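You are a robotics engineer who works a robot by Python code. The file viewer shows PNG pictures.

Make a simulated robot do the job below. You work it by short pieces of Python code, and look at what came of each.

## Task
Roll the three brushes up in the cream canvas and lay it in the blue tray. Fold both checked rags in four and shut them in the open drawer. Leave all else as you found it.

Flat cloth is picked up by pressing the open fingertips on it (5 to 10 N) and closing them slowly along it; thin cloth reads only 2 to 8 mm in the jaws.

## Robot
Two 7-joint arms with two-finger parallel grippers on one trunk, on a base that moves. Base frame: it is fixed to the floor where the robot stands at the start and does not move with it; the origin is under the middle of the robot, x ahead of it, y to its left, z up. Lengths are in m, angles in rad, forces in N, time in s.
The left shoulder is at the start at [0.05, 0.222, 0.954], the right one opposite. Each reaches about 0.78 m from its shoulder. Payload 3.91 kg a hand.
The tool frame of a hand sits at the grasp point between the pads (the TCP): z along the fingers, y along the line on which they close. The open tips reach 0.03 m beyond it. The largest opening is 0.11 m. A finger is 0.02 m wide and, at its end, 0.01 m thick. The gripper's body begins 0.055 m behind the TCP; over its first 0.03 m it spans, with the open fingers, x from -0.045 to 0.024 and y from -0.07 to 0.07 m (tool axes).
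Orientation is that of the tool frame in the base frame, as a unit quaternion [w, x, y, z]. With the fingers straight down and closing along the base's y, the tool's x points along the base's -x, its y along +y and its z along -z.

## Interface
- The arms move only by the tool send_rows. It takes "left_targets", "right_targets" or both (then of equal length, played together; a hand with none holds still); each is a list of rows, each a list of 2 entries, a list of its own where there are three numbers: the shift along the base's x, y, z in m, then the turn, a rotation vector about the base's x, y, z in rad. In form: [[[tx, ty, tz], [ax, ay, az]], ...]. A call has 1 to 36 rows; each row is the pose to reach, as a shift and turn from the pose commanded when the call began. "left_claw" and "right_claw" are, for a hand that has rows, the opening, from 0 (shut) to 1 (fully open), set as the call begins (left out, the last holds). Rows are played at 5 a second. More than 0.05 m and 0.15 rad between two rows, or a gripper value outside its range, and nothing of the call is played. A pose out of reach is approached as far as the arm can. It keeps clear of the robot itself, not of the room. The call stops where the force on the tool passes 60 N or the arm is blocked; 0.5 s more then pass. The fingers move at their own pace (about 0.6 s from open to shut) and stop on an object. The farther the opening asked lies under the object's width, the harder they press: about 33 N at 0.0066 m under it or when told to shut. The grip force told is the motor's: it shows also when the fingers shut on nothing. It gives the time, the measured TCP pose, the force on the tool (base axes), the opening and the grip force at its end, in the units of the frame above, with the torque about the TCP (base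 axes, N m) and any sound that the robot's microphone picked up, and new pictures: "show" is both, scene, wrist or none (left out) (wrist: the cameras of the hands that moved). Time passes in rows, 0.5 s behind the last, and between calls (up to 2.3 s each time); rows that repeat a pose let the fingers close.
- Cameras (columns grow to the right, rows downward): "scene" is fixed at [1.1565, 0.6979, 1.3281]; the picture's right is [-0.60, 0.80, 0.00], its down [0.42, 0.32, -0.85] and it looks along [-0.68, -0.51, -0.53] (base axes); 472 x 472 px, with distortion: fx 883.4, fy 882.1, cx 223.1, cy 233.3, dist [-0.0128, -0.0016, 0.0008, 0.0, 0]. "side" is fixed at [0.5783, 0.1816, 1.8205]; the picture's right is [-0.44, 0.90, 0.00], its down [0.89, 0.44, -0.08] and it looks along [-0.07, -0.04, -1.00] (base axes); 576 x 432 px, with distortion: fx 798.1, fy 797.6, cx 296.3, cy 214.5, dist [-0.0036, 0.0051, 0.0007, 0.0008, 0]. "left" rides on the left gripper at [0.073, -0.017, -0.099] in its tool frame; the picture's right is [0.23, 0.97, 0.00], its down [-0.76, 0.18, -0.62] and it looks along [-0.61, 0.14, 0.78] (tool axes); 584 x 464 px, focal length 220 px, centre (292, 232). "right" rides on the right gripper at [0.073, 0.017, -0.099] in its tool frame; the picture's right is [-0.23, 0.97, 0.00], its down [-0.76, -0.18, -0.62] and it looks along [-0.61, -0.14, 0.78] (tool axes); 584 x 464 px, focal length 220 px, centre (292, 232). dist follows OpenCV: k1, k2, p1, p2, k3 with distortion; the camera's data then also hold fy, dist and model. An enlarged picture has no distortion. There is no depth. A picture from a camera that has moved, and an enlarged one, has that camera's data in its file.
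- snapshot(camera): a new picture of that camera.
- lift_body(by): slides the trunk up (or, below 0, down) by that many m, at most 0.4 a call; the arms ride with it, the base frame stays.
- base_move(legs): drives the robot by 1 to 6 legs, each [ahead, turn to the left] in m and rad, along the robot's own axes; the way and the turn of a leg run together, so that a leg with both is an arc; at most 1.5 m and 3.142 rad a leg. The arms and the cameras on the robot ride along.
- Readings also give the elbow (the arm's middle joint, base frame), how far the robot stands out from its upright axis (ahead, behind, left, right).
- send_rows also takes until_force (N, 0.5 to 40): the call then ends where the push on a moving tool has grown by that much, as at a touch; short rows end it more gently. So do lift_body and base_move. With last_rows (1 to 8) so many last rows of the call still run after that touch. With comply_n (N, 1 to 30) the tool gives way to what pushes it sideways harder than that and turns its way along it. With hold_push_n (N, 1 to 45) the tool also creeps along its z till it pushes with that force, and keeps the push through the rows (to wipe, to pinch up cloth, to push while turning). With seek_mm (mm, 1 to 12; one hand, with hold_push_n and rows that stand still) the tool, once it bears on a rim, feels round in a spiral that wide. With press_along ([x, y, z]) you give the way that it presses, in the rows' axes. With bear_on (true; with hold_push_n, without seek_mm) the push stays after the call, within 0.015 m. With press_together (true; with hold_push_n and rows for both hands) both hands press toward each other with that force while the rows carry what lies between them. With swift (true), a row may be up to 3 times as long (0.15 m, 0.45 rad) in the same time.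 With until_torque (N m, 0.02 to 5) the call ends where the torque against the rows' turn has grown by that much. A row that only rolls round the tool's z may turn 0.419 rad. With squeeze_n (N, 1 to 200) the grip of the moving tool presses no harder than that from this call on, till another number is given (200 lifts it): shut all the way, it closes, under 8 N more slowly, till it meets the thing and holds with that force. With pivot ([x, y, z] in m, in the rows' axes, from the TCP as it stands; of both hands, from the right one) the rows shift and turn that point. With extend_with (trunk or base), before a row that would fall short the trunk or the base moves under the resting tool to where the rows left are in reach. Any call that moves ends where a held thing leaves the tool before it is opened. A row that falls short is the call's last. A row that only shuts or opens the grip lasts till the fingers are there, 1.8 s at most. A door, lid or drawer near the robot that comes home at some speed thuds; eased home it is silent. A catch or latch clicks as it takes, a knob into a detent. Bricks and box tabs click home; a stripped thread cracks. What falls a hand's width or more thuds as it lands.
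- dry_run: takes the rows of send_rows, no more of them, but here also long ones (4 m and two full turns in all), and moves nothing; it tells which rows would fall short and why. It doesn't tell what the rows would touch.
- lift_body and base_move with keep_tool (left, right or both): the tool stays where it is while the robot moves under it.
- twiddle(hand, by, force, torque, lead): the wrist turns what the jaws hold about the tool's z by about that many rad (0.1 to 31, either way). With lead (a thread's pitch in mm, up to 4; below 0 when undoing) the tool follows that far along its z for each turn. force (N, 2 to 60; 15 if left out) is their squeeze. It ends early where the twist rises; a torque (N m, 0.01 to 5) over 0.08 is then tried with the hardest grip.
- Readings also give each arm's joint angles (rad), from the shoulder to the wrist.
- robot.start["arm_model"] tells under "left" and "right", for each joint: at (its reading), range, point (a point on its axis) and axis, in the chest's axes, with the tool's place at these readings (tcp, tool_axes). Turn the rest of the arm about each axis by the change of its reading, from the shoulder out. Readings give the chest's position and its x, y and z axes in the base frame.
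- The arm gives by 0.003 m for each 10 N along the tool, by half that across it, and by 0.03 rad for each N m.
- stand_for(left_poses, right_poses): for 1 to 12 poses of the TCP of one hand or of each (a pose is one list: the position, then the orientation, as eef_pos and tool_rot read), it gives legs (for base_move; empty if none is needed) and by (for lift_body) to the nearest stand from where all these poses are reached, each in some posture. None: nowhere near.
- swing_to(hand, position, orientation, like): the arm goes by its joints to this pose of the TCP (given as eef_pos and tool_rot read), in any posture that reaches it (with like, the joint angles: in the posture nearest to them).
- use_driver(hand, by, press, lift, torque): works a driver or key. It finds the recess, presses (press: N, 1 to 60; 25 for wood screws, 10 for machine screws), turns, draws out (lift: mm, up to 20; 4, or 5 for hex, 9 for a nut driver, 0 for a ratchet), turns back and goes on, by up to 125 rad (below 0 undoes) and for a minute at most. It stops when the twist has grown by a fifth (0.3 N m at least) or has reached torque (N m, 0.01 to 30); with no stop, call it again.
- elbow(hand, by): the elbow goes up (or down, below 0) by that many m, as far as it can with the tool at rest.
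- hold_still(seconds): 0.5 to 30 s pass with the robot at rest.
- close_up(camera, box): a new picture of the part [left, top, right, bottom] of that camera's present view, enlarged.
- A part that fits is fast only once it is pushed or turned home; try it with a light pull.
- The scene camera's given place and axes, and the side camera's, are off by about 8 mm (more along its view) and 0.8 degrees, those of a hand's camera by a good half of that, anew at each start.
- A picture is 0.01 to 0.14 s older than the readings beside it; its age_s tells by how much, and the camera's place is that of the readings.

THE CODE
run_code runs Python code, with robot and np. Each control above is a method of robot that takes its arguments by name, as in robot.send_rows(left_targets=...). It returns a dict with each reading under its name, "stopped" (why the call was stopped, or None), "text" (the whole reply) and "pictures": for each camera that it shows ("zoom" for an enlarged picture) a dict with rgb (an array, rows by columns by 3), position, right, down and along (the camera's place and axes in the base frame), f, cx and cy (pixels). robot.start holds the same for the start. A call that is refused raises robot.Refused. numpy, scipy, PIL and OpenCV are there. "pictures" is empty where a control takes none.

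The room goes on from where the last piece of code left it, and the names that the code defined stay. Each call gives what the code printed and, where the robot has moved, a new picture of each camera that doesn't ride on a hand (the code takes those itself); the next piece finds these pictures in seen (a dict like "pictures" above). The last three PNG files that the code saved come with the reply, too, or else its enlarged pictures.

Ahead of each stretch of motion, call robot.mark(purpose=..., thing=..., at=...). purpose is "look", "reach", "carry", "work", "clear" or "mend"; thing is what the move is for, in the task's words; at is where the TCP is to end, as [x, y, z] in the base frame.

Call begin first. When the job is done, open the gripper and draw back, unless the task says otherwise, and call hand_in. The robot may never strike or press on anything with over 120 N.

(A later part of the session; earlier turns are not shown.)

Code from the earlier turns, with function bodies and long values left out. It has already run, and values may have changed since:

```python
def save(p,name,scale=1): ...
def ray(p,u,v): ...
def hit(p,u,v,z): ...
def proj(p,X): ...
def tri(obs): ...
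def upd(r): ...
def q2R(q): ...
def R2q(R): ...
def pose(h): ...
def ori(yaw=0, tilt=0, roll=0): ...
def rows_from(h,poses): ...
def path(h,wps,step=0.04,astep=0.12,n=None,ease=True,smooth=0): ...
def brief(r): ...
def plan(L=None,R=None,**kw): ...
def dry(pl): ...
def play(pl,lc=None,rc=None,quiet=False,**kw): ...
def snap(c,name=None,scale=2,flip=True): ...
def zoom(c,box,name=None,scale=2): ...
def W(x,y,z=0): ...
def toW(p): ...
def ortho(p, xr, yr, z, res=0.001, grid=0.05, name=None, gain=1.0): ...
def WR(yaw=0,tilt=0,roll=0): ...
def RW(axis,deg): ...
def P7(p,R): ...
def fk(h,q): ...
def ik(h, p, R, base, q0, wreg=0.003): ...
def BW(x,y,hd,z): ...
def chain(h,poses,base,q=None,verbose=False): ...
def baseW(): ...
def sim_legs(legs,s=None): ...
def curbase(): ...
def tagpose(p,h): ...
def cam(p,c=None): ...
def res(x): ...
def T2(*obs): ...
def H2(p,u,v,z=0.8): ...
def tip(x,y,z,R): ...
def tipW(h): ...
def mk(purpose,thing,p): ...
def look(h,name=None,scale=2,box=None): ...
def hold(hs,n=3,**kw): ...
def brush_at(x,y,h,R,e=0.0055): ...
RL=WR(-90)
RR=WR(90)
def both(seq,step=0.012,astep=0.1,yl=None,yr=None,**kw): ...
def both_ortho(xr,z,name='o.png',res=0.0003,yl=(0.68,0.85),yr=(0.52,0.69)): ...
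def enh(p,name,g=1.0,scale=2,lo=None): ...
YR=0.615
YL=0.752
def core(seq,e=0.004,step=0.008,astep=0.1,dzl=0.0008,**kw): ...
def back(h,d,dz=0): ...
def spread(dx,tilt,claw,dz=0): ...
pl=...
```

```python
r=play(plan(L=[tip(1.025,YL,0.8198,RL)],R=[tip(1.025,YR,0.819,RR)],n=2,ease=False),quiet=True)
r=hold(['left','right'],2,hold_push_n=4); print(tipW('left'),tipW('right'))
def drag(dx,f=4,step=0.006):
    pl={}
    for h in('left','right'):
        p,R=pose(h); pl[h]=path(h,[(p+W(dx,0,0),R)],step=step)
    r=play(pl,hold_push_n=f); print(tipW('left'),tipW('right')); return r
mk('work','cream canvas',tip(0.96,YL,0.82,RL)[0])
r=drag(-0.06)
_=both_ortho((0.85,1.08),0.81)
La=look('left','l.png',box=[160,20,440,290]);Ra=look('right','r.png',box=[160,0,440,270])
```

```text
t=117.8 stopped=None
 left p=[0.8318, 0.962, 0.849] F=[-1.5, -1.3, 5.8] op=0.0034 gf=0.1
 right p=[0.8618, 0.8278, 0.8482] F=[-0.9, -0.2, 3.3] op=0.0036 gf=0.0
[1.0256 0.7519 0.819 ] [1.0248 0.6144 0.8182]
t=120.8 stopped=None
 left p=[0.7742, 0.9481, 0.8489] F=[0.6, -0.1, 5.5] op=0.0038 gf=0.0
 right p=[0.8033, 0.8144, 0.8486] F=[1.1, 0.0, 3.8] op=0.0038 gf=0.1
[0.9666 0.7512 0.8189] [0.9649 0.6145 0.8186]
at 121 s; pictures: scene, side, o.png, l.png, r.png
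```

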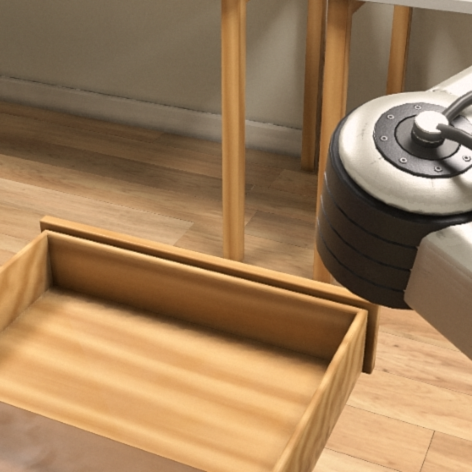

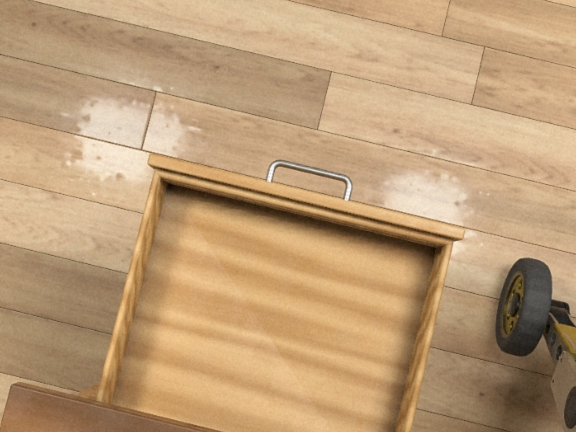

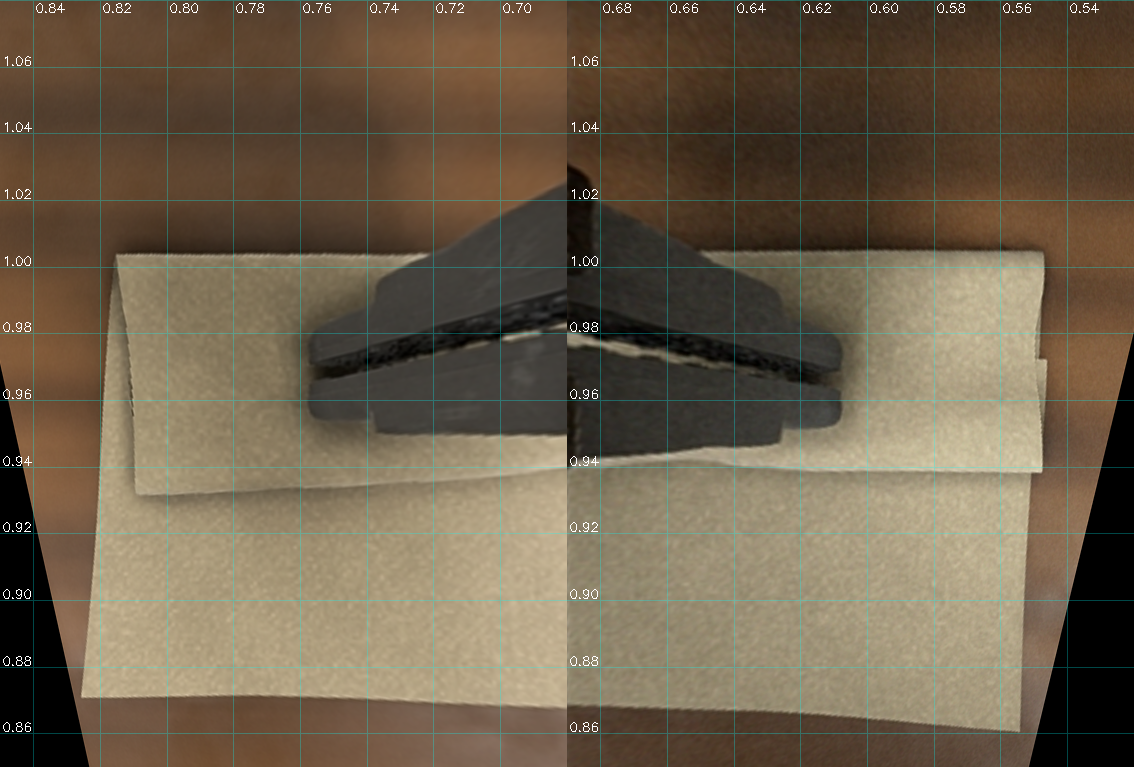

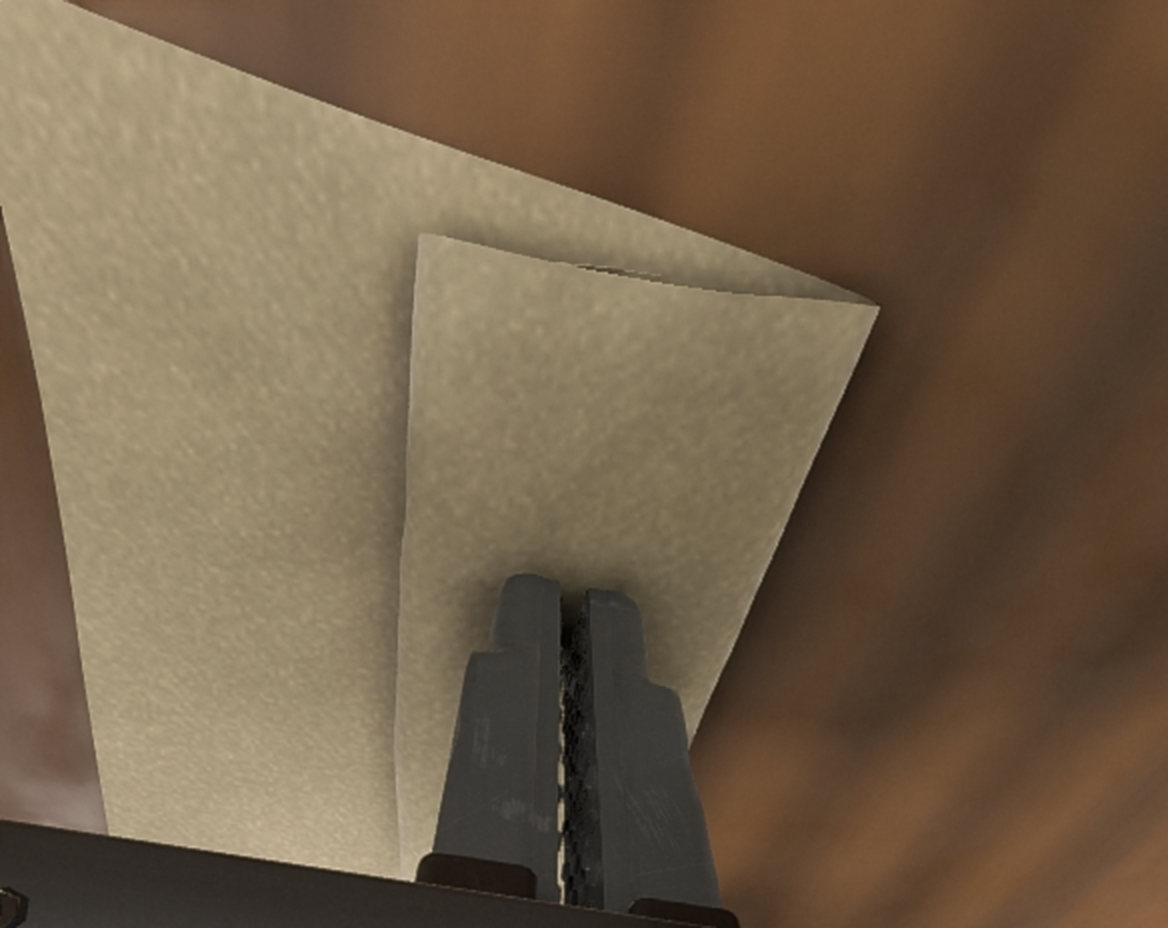

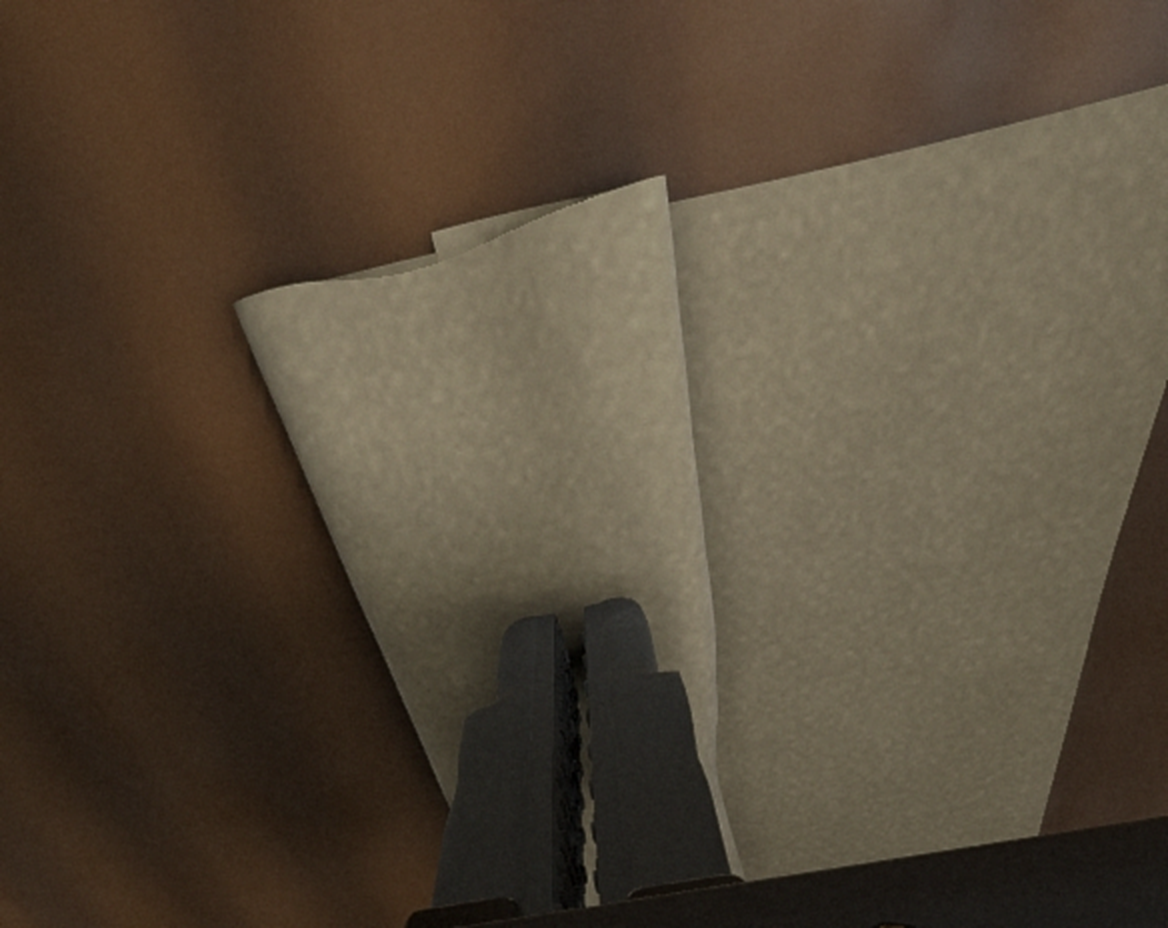

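```python
mk('work','cream canvas',tip(0.974,YL,0.804,RL)[0])
r=play(plan(L=[tip(0.968,YL,0.832,RL)],R=[tip(0.968,YR,0.832,RR)],n=2),quiet=True)
r=play(plan(L=[tip(0.971,YL,0.835,RL),tip(0.971,YL,0.8305,RL)],R=[tip(0.972,YR,0.835,RR),tip(0.972,YR,0.830,RR)],n=3),lc=0.8,rc=0.8,quiet=True)
r=play(plan(L=[tip(0.971,YL,0.8038,RL)],R=[tip(0.972,YR,0.803,RR)],step=0.012),quiet=True)
r=play({'left':[tip(0.975,YL,0.8038,RL)]*6,'right':[tip(0.975,YR,0.803,RR)]*6},lc=0.0,rc=0.0,squeeze_n=10)
_=both_ortho((0.85,1.08),0.81)
La=look('left','l.png',box=[160,20,440,290]);Ra=look('right','r.png',box=[160,0,440,270])
```

```text
t=125.9 stopped=None
 left p=[0.7828, 0.9509, 0.8338] F=[-1.0, -0.3, 0.0] op=0.0668 gf=0.0
 right p=[0.813, 0.8172, 0.8331] F=[0.4, -0.3, 1.2] op=0.0646 gf=0.0
at 126 s; pictures: scene, side, o.png, l.png, r.png
```

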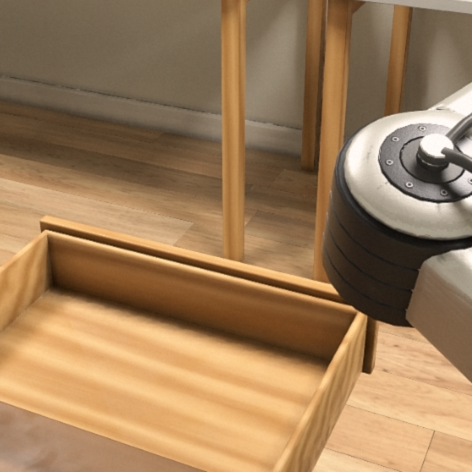

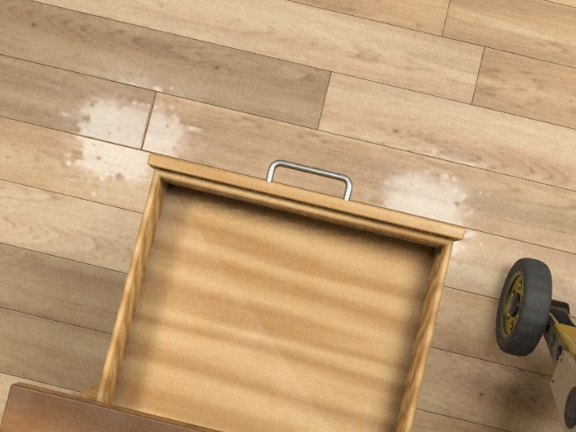

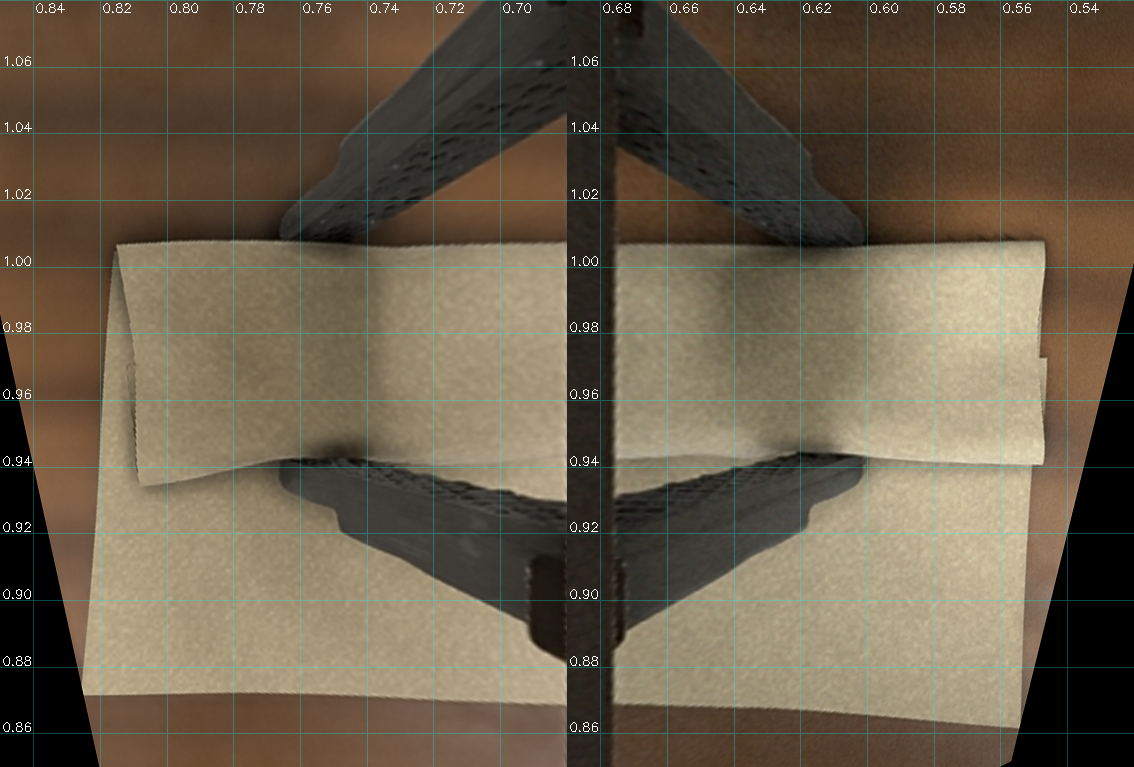

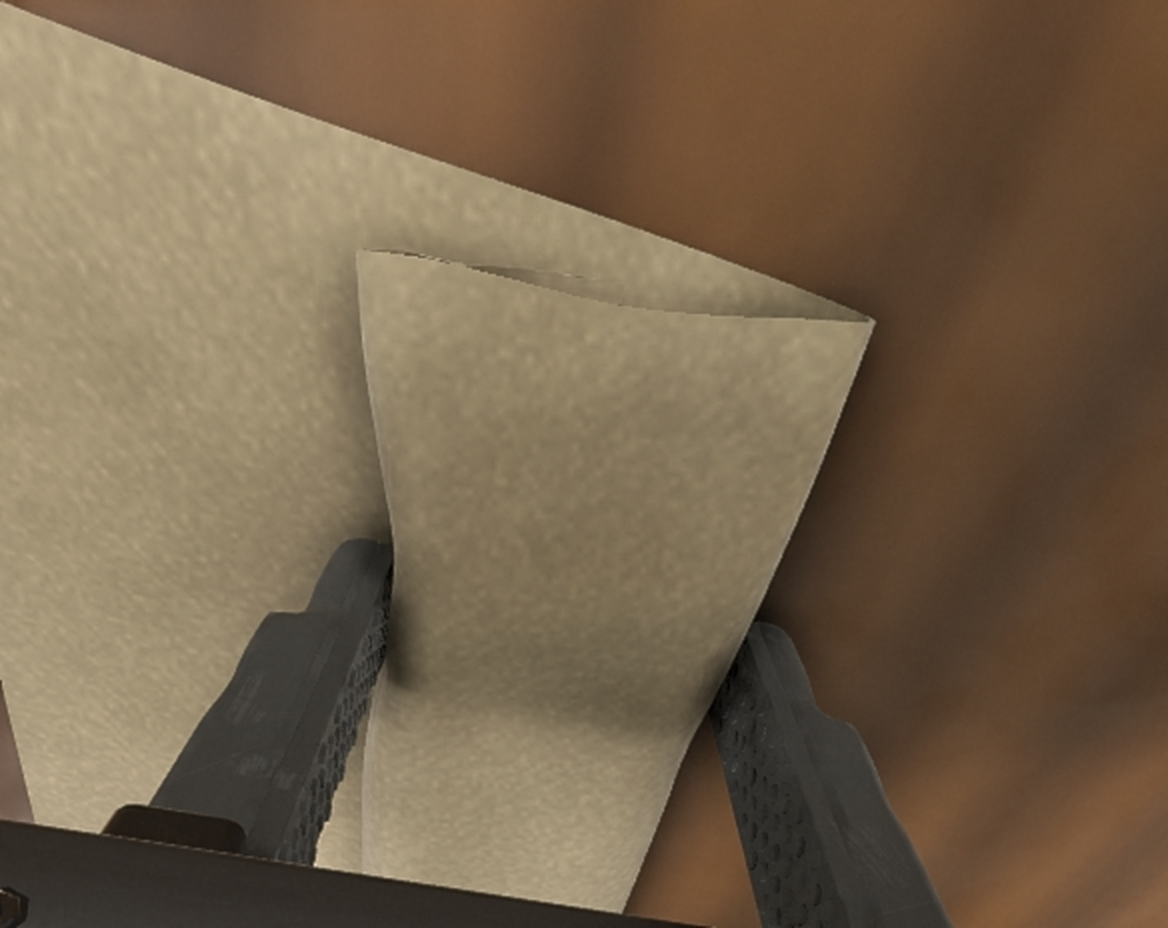

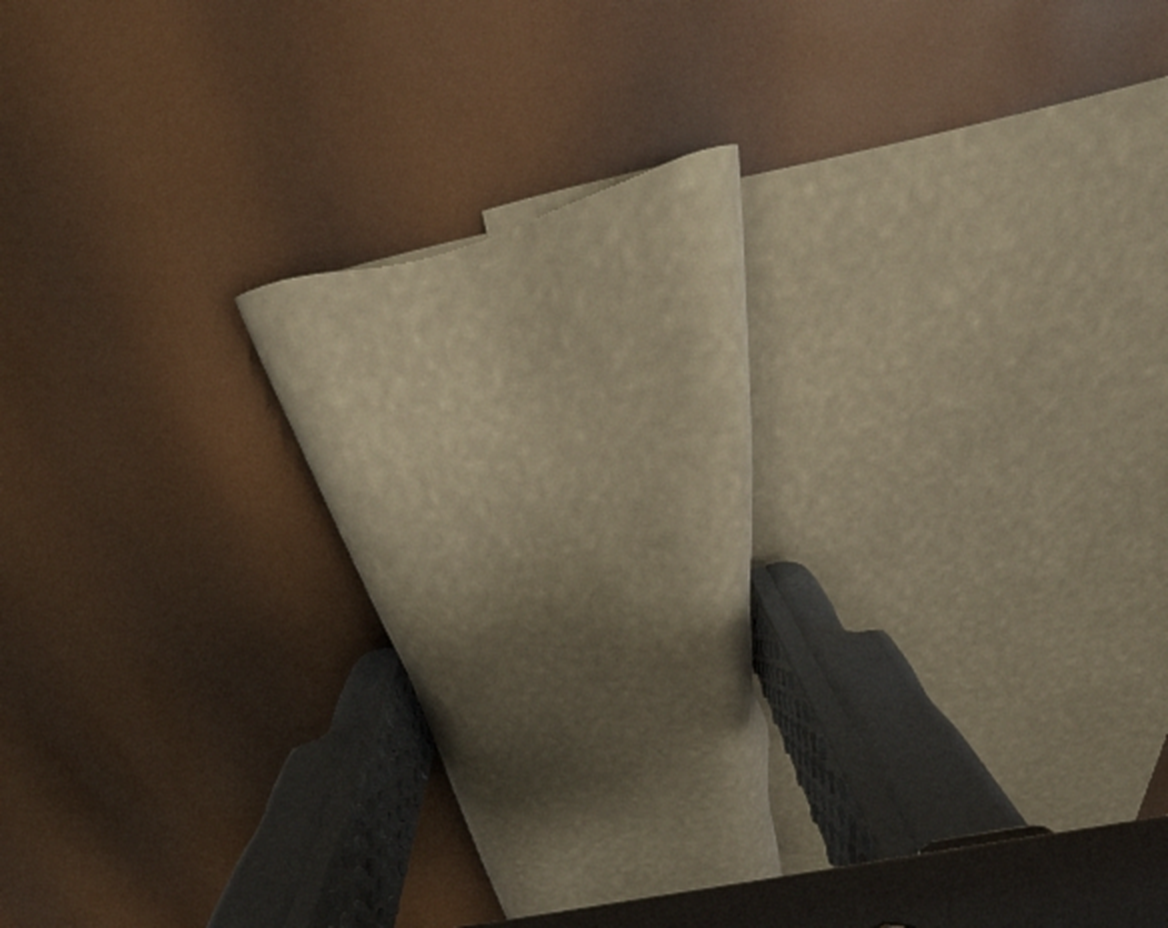

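```python
r=play({'left':[tip(0.975,YL,0.8038,RL)]*3,'right':[tip(0.975,YR,0.803,RR)]*3},lc=0.0,rc=0.0,squeeze_n=14)
_=both_ortho((0.85,1.08),0.81)
La=look('left','l.png',box=[160,20,440,290]);Ra=look('right','r.png',box=[160,0,440,270])
```

```text
t=127.2 stopped=None
 left p=[0.7823, 0.9507, 0.8339] F=[0.0, -0.2, -0.1] op=0.0416 gf=0.0
 right p=[0.8132, 0.8172, 0.833] F=[0.9, 0.5, 2.8] op=0.0419 gf=0.4
at 129 s; pictures: scene, side, o.png, l.png, r.png
```

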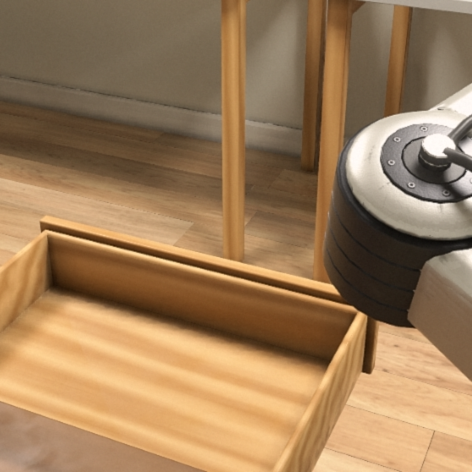

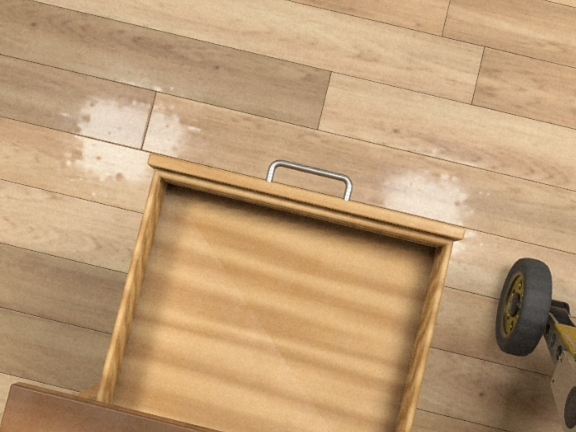

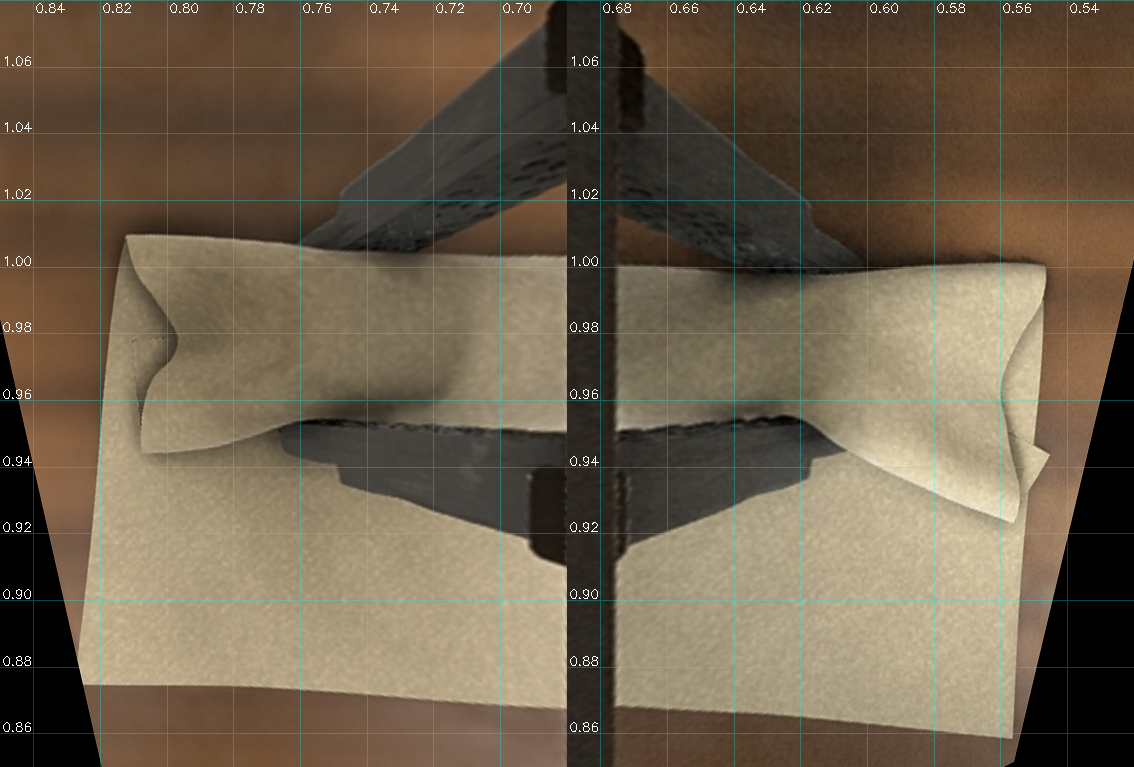

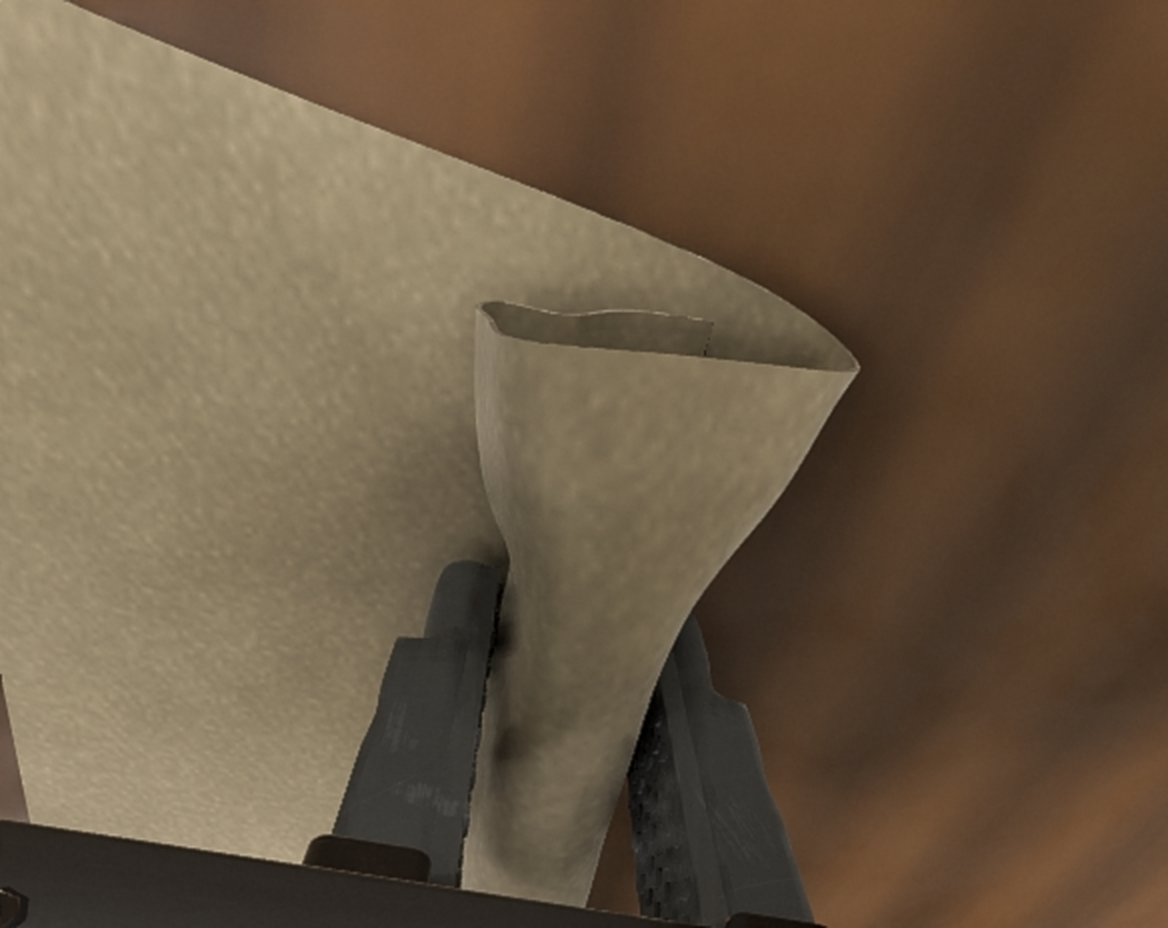

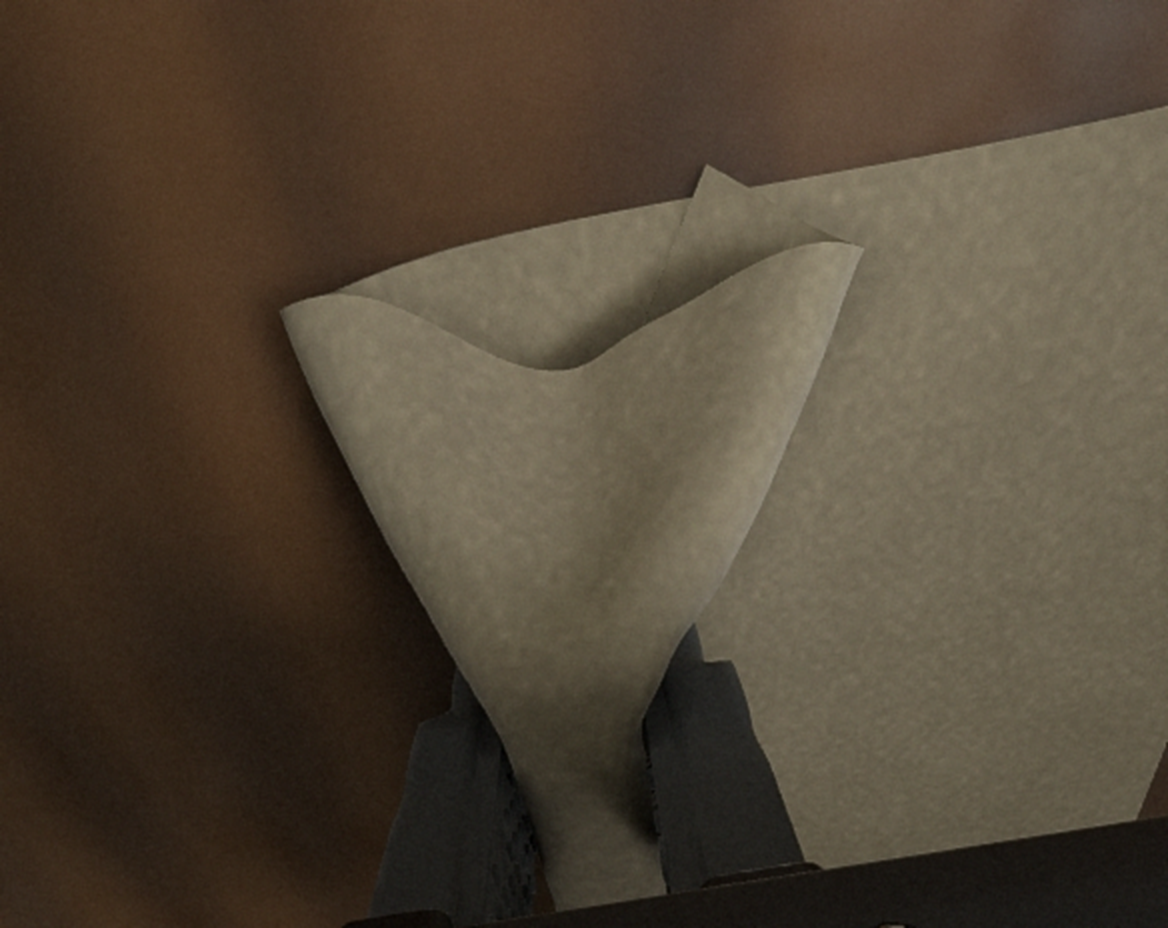

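```python
r=robot.snapshot(camera='left'); print(r.keys()); print(r['text'])
La=look('left','l.png');Ra=look('right','r.png')
```

```text
dict_keys(['stopped', 'text', 'taken', 'pictures'])
taken
at 129 s; pictures: l.png, r.png
```

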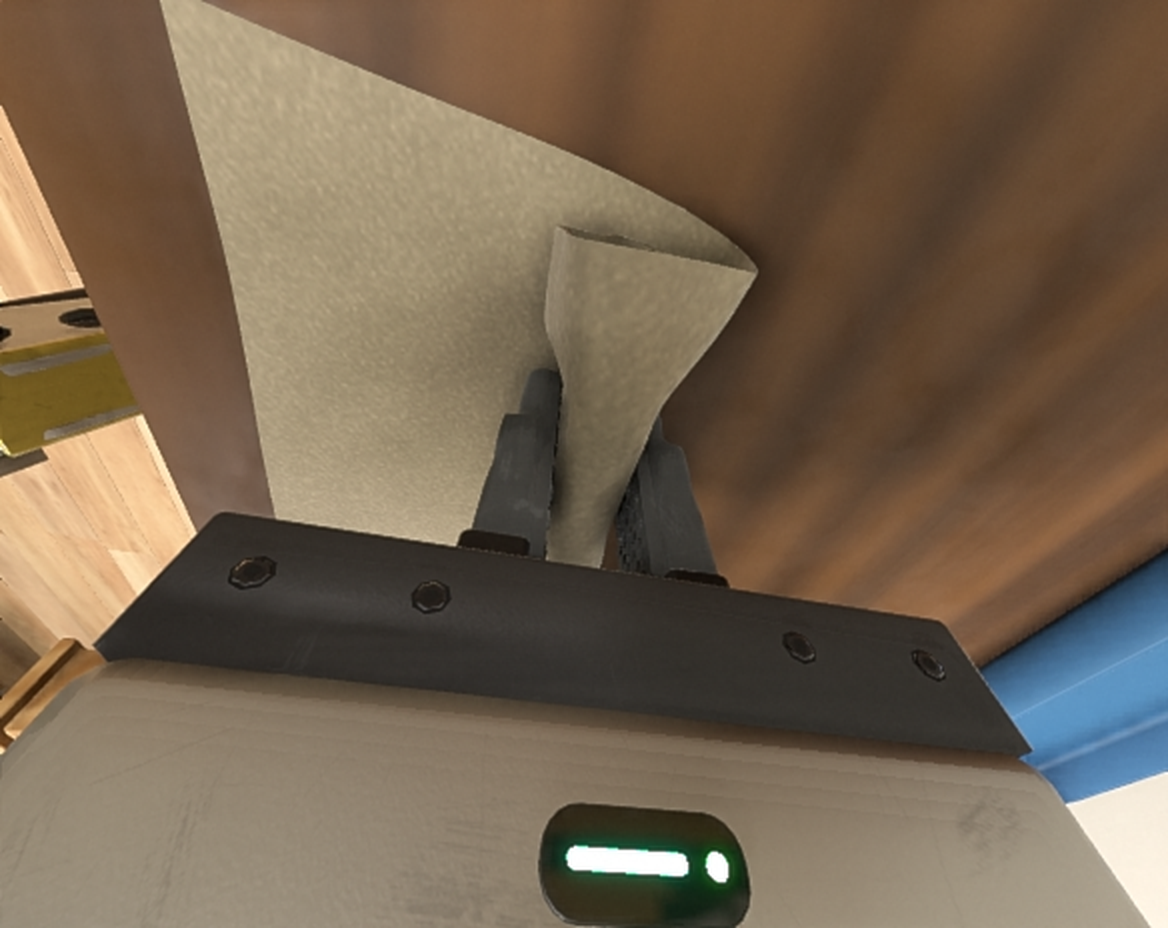

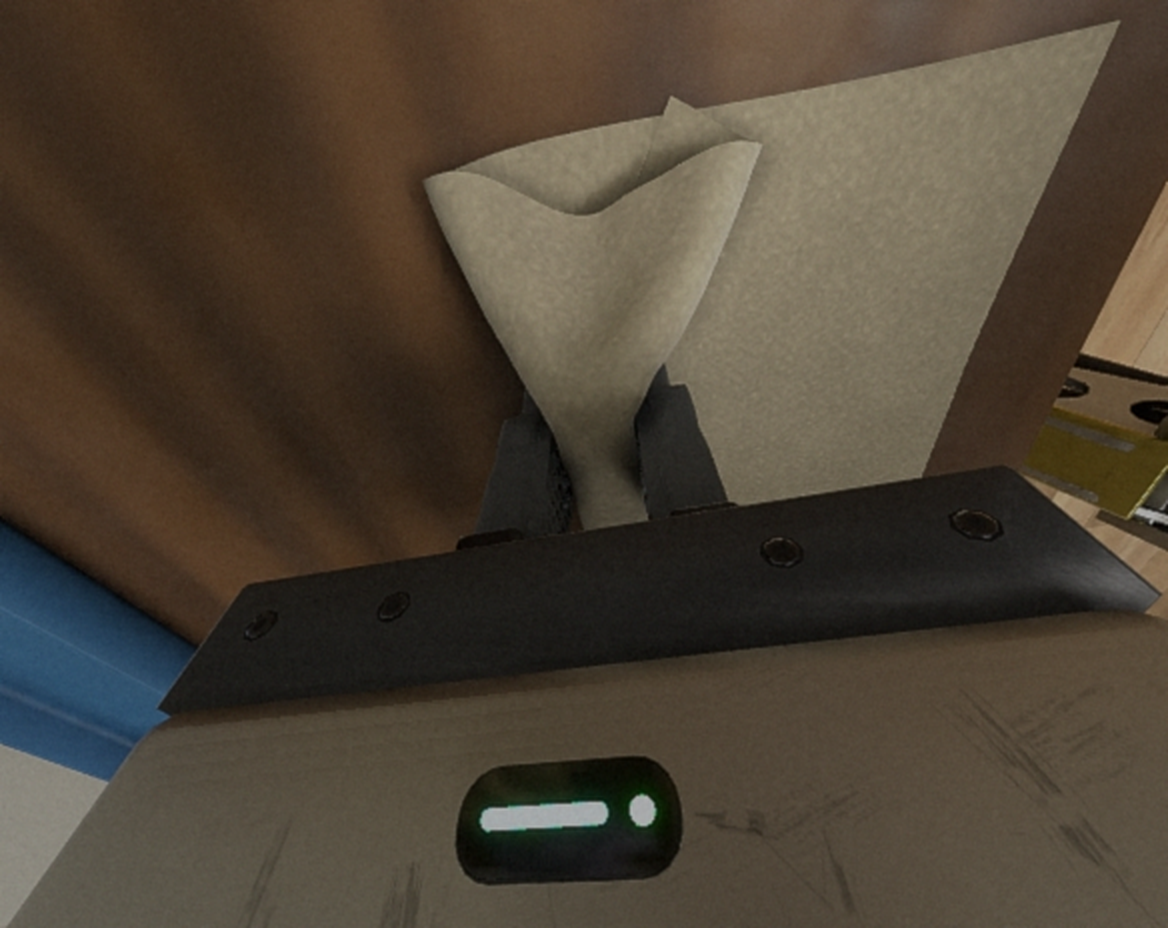

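```python
r=upd(robot.hold_still(seconds=0.5)); brief(r)
Lz=look('left',box=[250,90,400,290]); Rz=look('right',box=[200,30,400,270]); enh(Lz,'l.png',0.9); enh(Rz,'r.png',0.8)
_=both_ortho((0.85,1.08),0.805)
```

```text
t=129.3 stopped=None
 left p=[0.7824, 0.9507, 0.8342] F=[-0.4, 0.0, 0.6] op=0.0193 gf=12.9
 right p=[0.8131, 0.8169, 0.8335] F=[-1.3, -0.3, 1.1] op=0.0191 gf=12.4
at 129 s; pictures: scene, side, l.png, r.png, o.png
```

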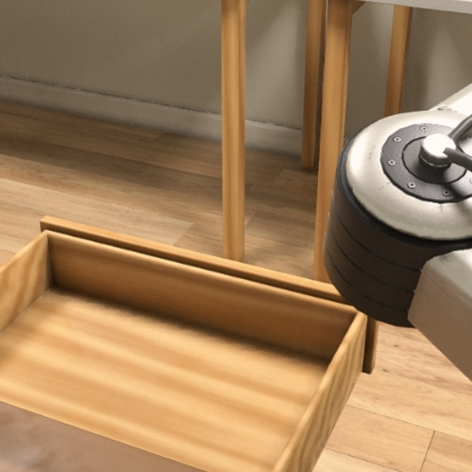

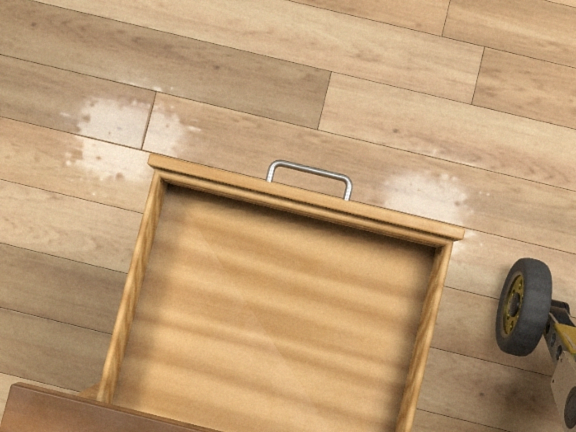

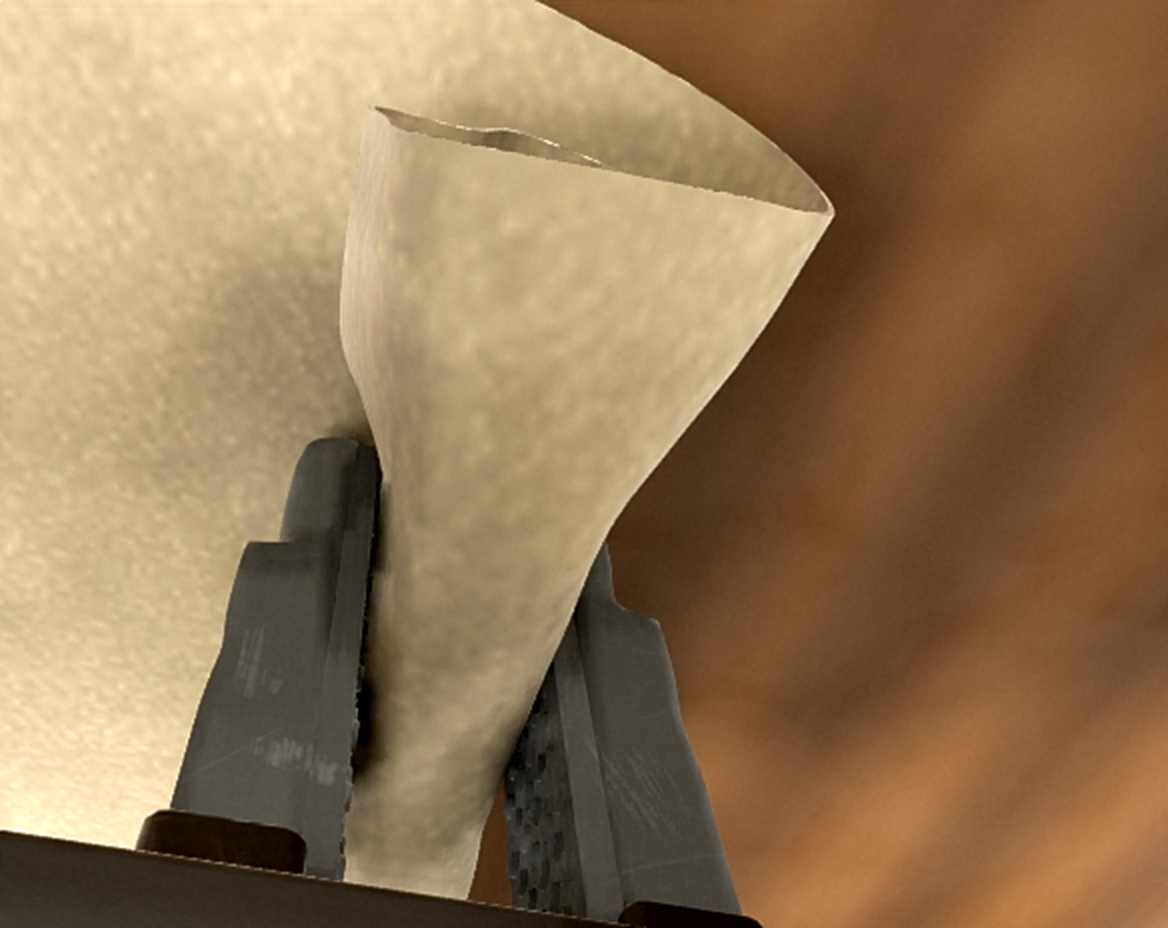

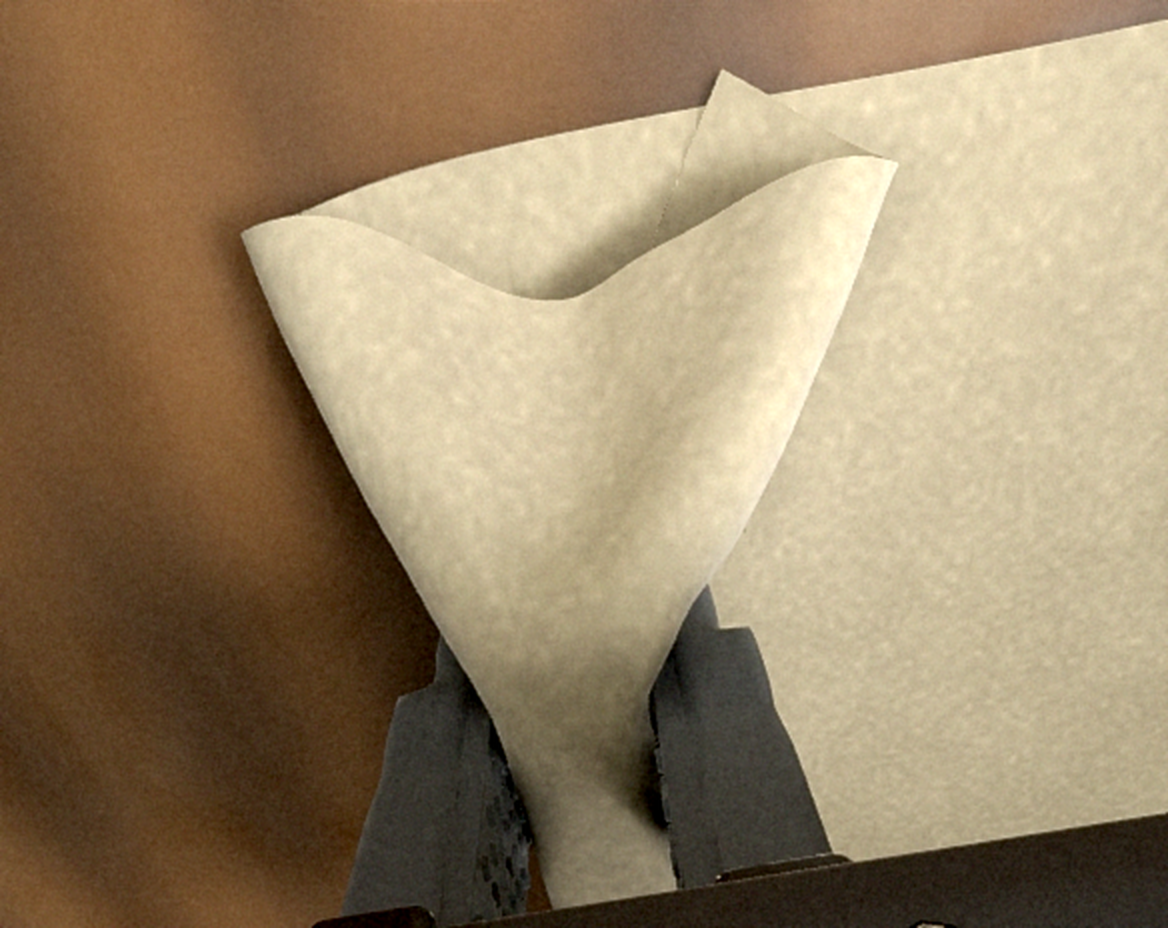

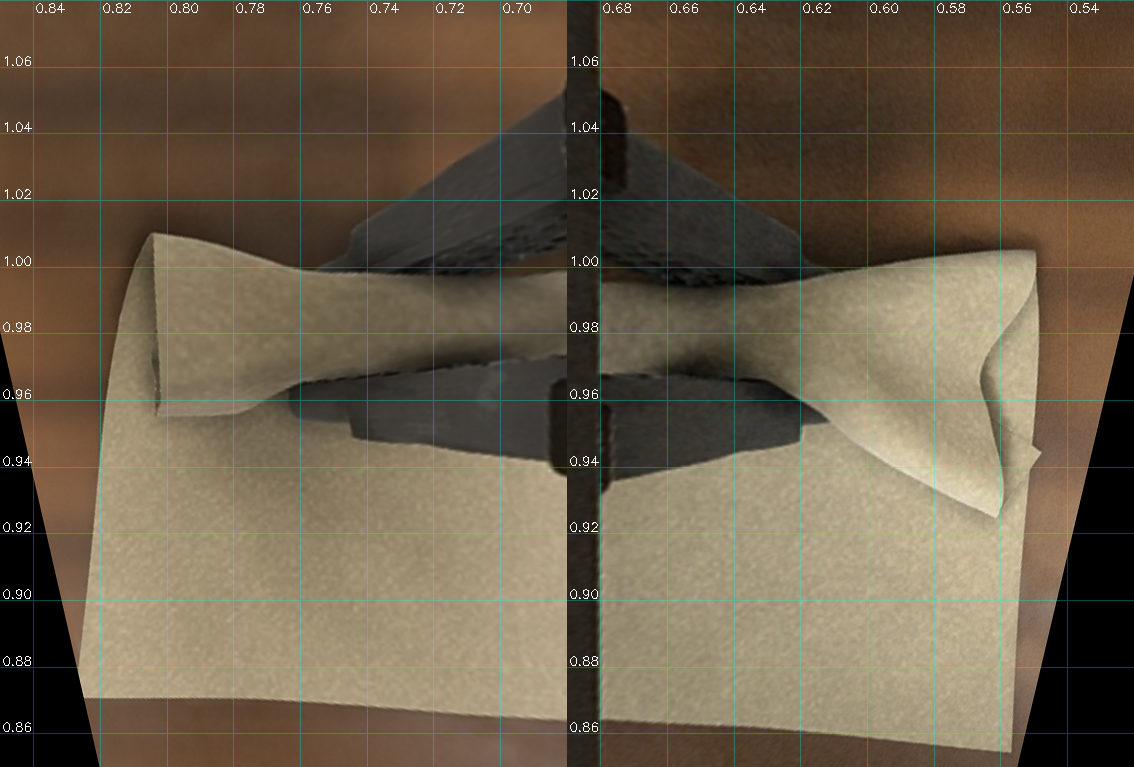

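```python
XC=1.035
mk('work','cream canvas',tip(XC,YL,0.804,RL)[0])
r=play(plan(L=[tip(XC,YL,0.8042,RL)],R=[tip(XC,YR,0.8035,RR)],step=0.015),quiet=True); brief(r)
def shallow(h,x,y,z,Rh):
    k={'lc':0.245} if h=='left' else {'rc':0.245}
    play({h:[pose(h)]},quiet=True,squeeze_n=200,**k)
    play({h:path(h,[tip(x,y,z,Rh)],step=0.014)},quiet=True)
    k={'lc':0} if h=='left' else {'rc':0}
    return play({h:[tip(x,y,z,Rh)]*3},squeeze_n=20,**k)
r=shallow('right',XC,YR,0.8375,RR)
Rz=look('right',box=[200,30,400,270]); enh(Rz,'r.png',0.8)
_=both_ortho((0.90,1.10),0.805)
```

```text
t=130.9 stopped=None
 left p=[0.8409, 0.9642, 0.8342] F=[-2.3, 0.2, 0.7] op=0.0191 gf=12.8
 right p=[0.8718, 0.8306, 0.8336] F=[-0.2, -0.8, 1.2] op=0.0191 gf=12.3
t=133.9 stopped=None
 left p=[0.8406, 0.9639, 0.8342] F=[-2.4, -0.5, 0.6] op=0.0191 gf=12.4
 right p=[0.8715, 0.8306, 0.8672] F=[-0.4, 0.8, 0.6] op=0.0187 gf=19.3
at 134 s; pictures: scene, side, r.png, o.png
```

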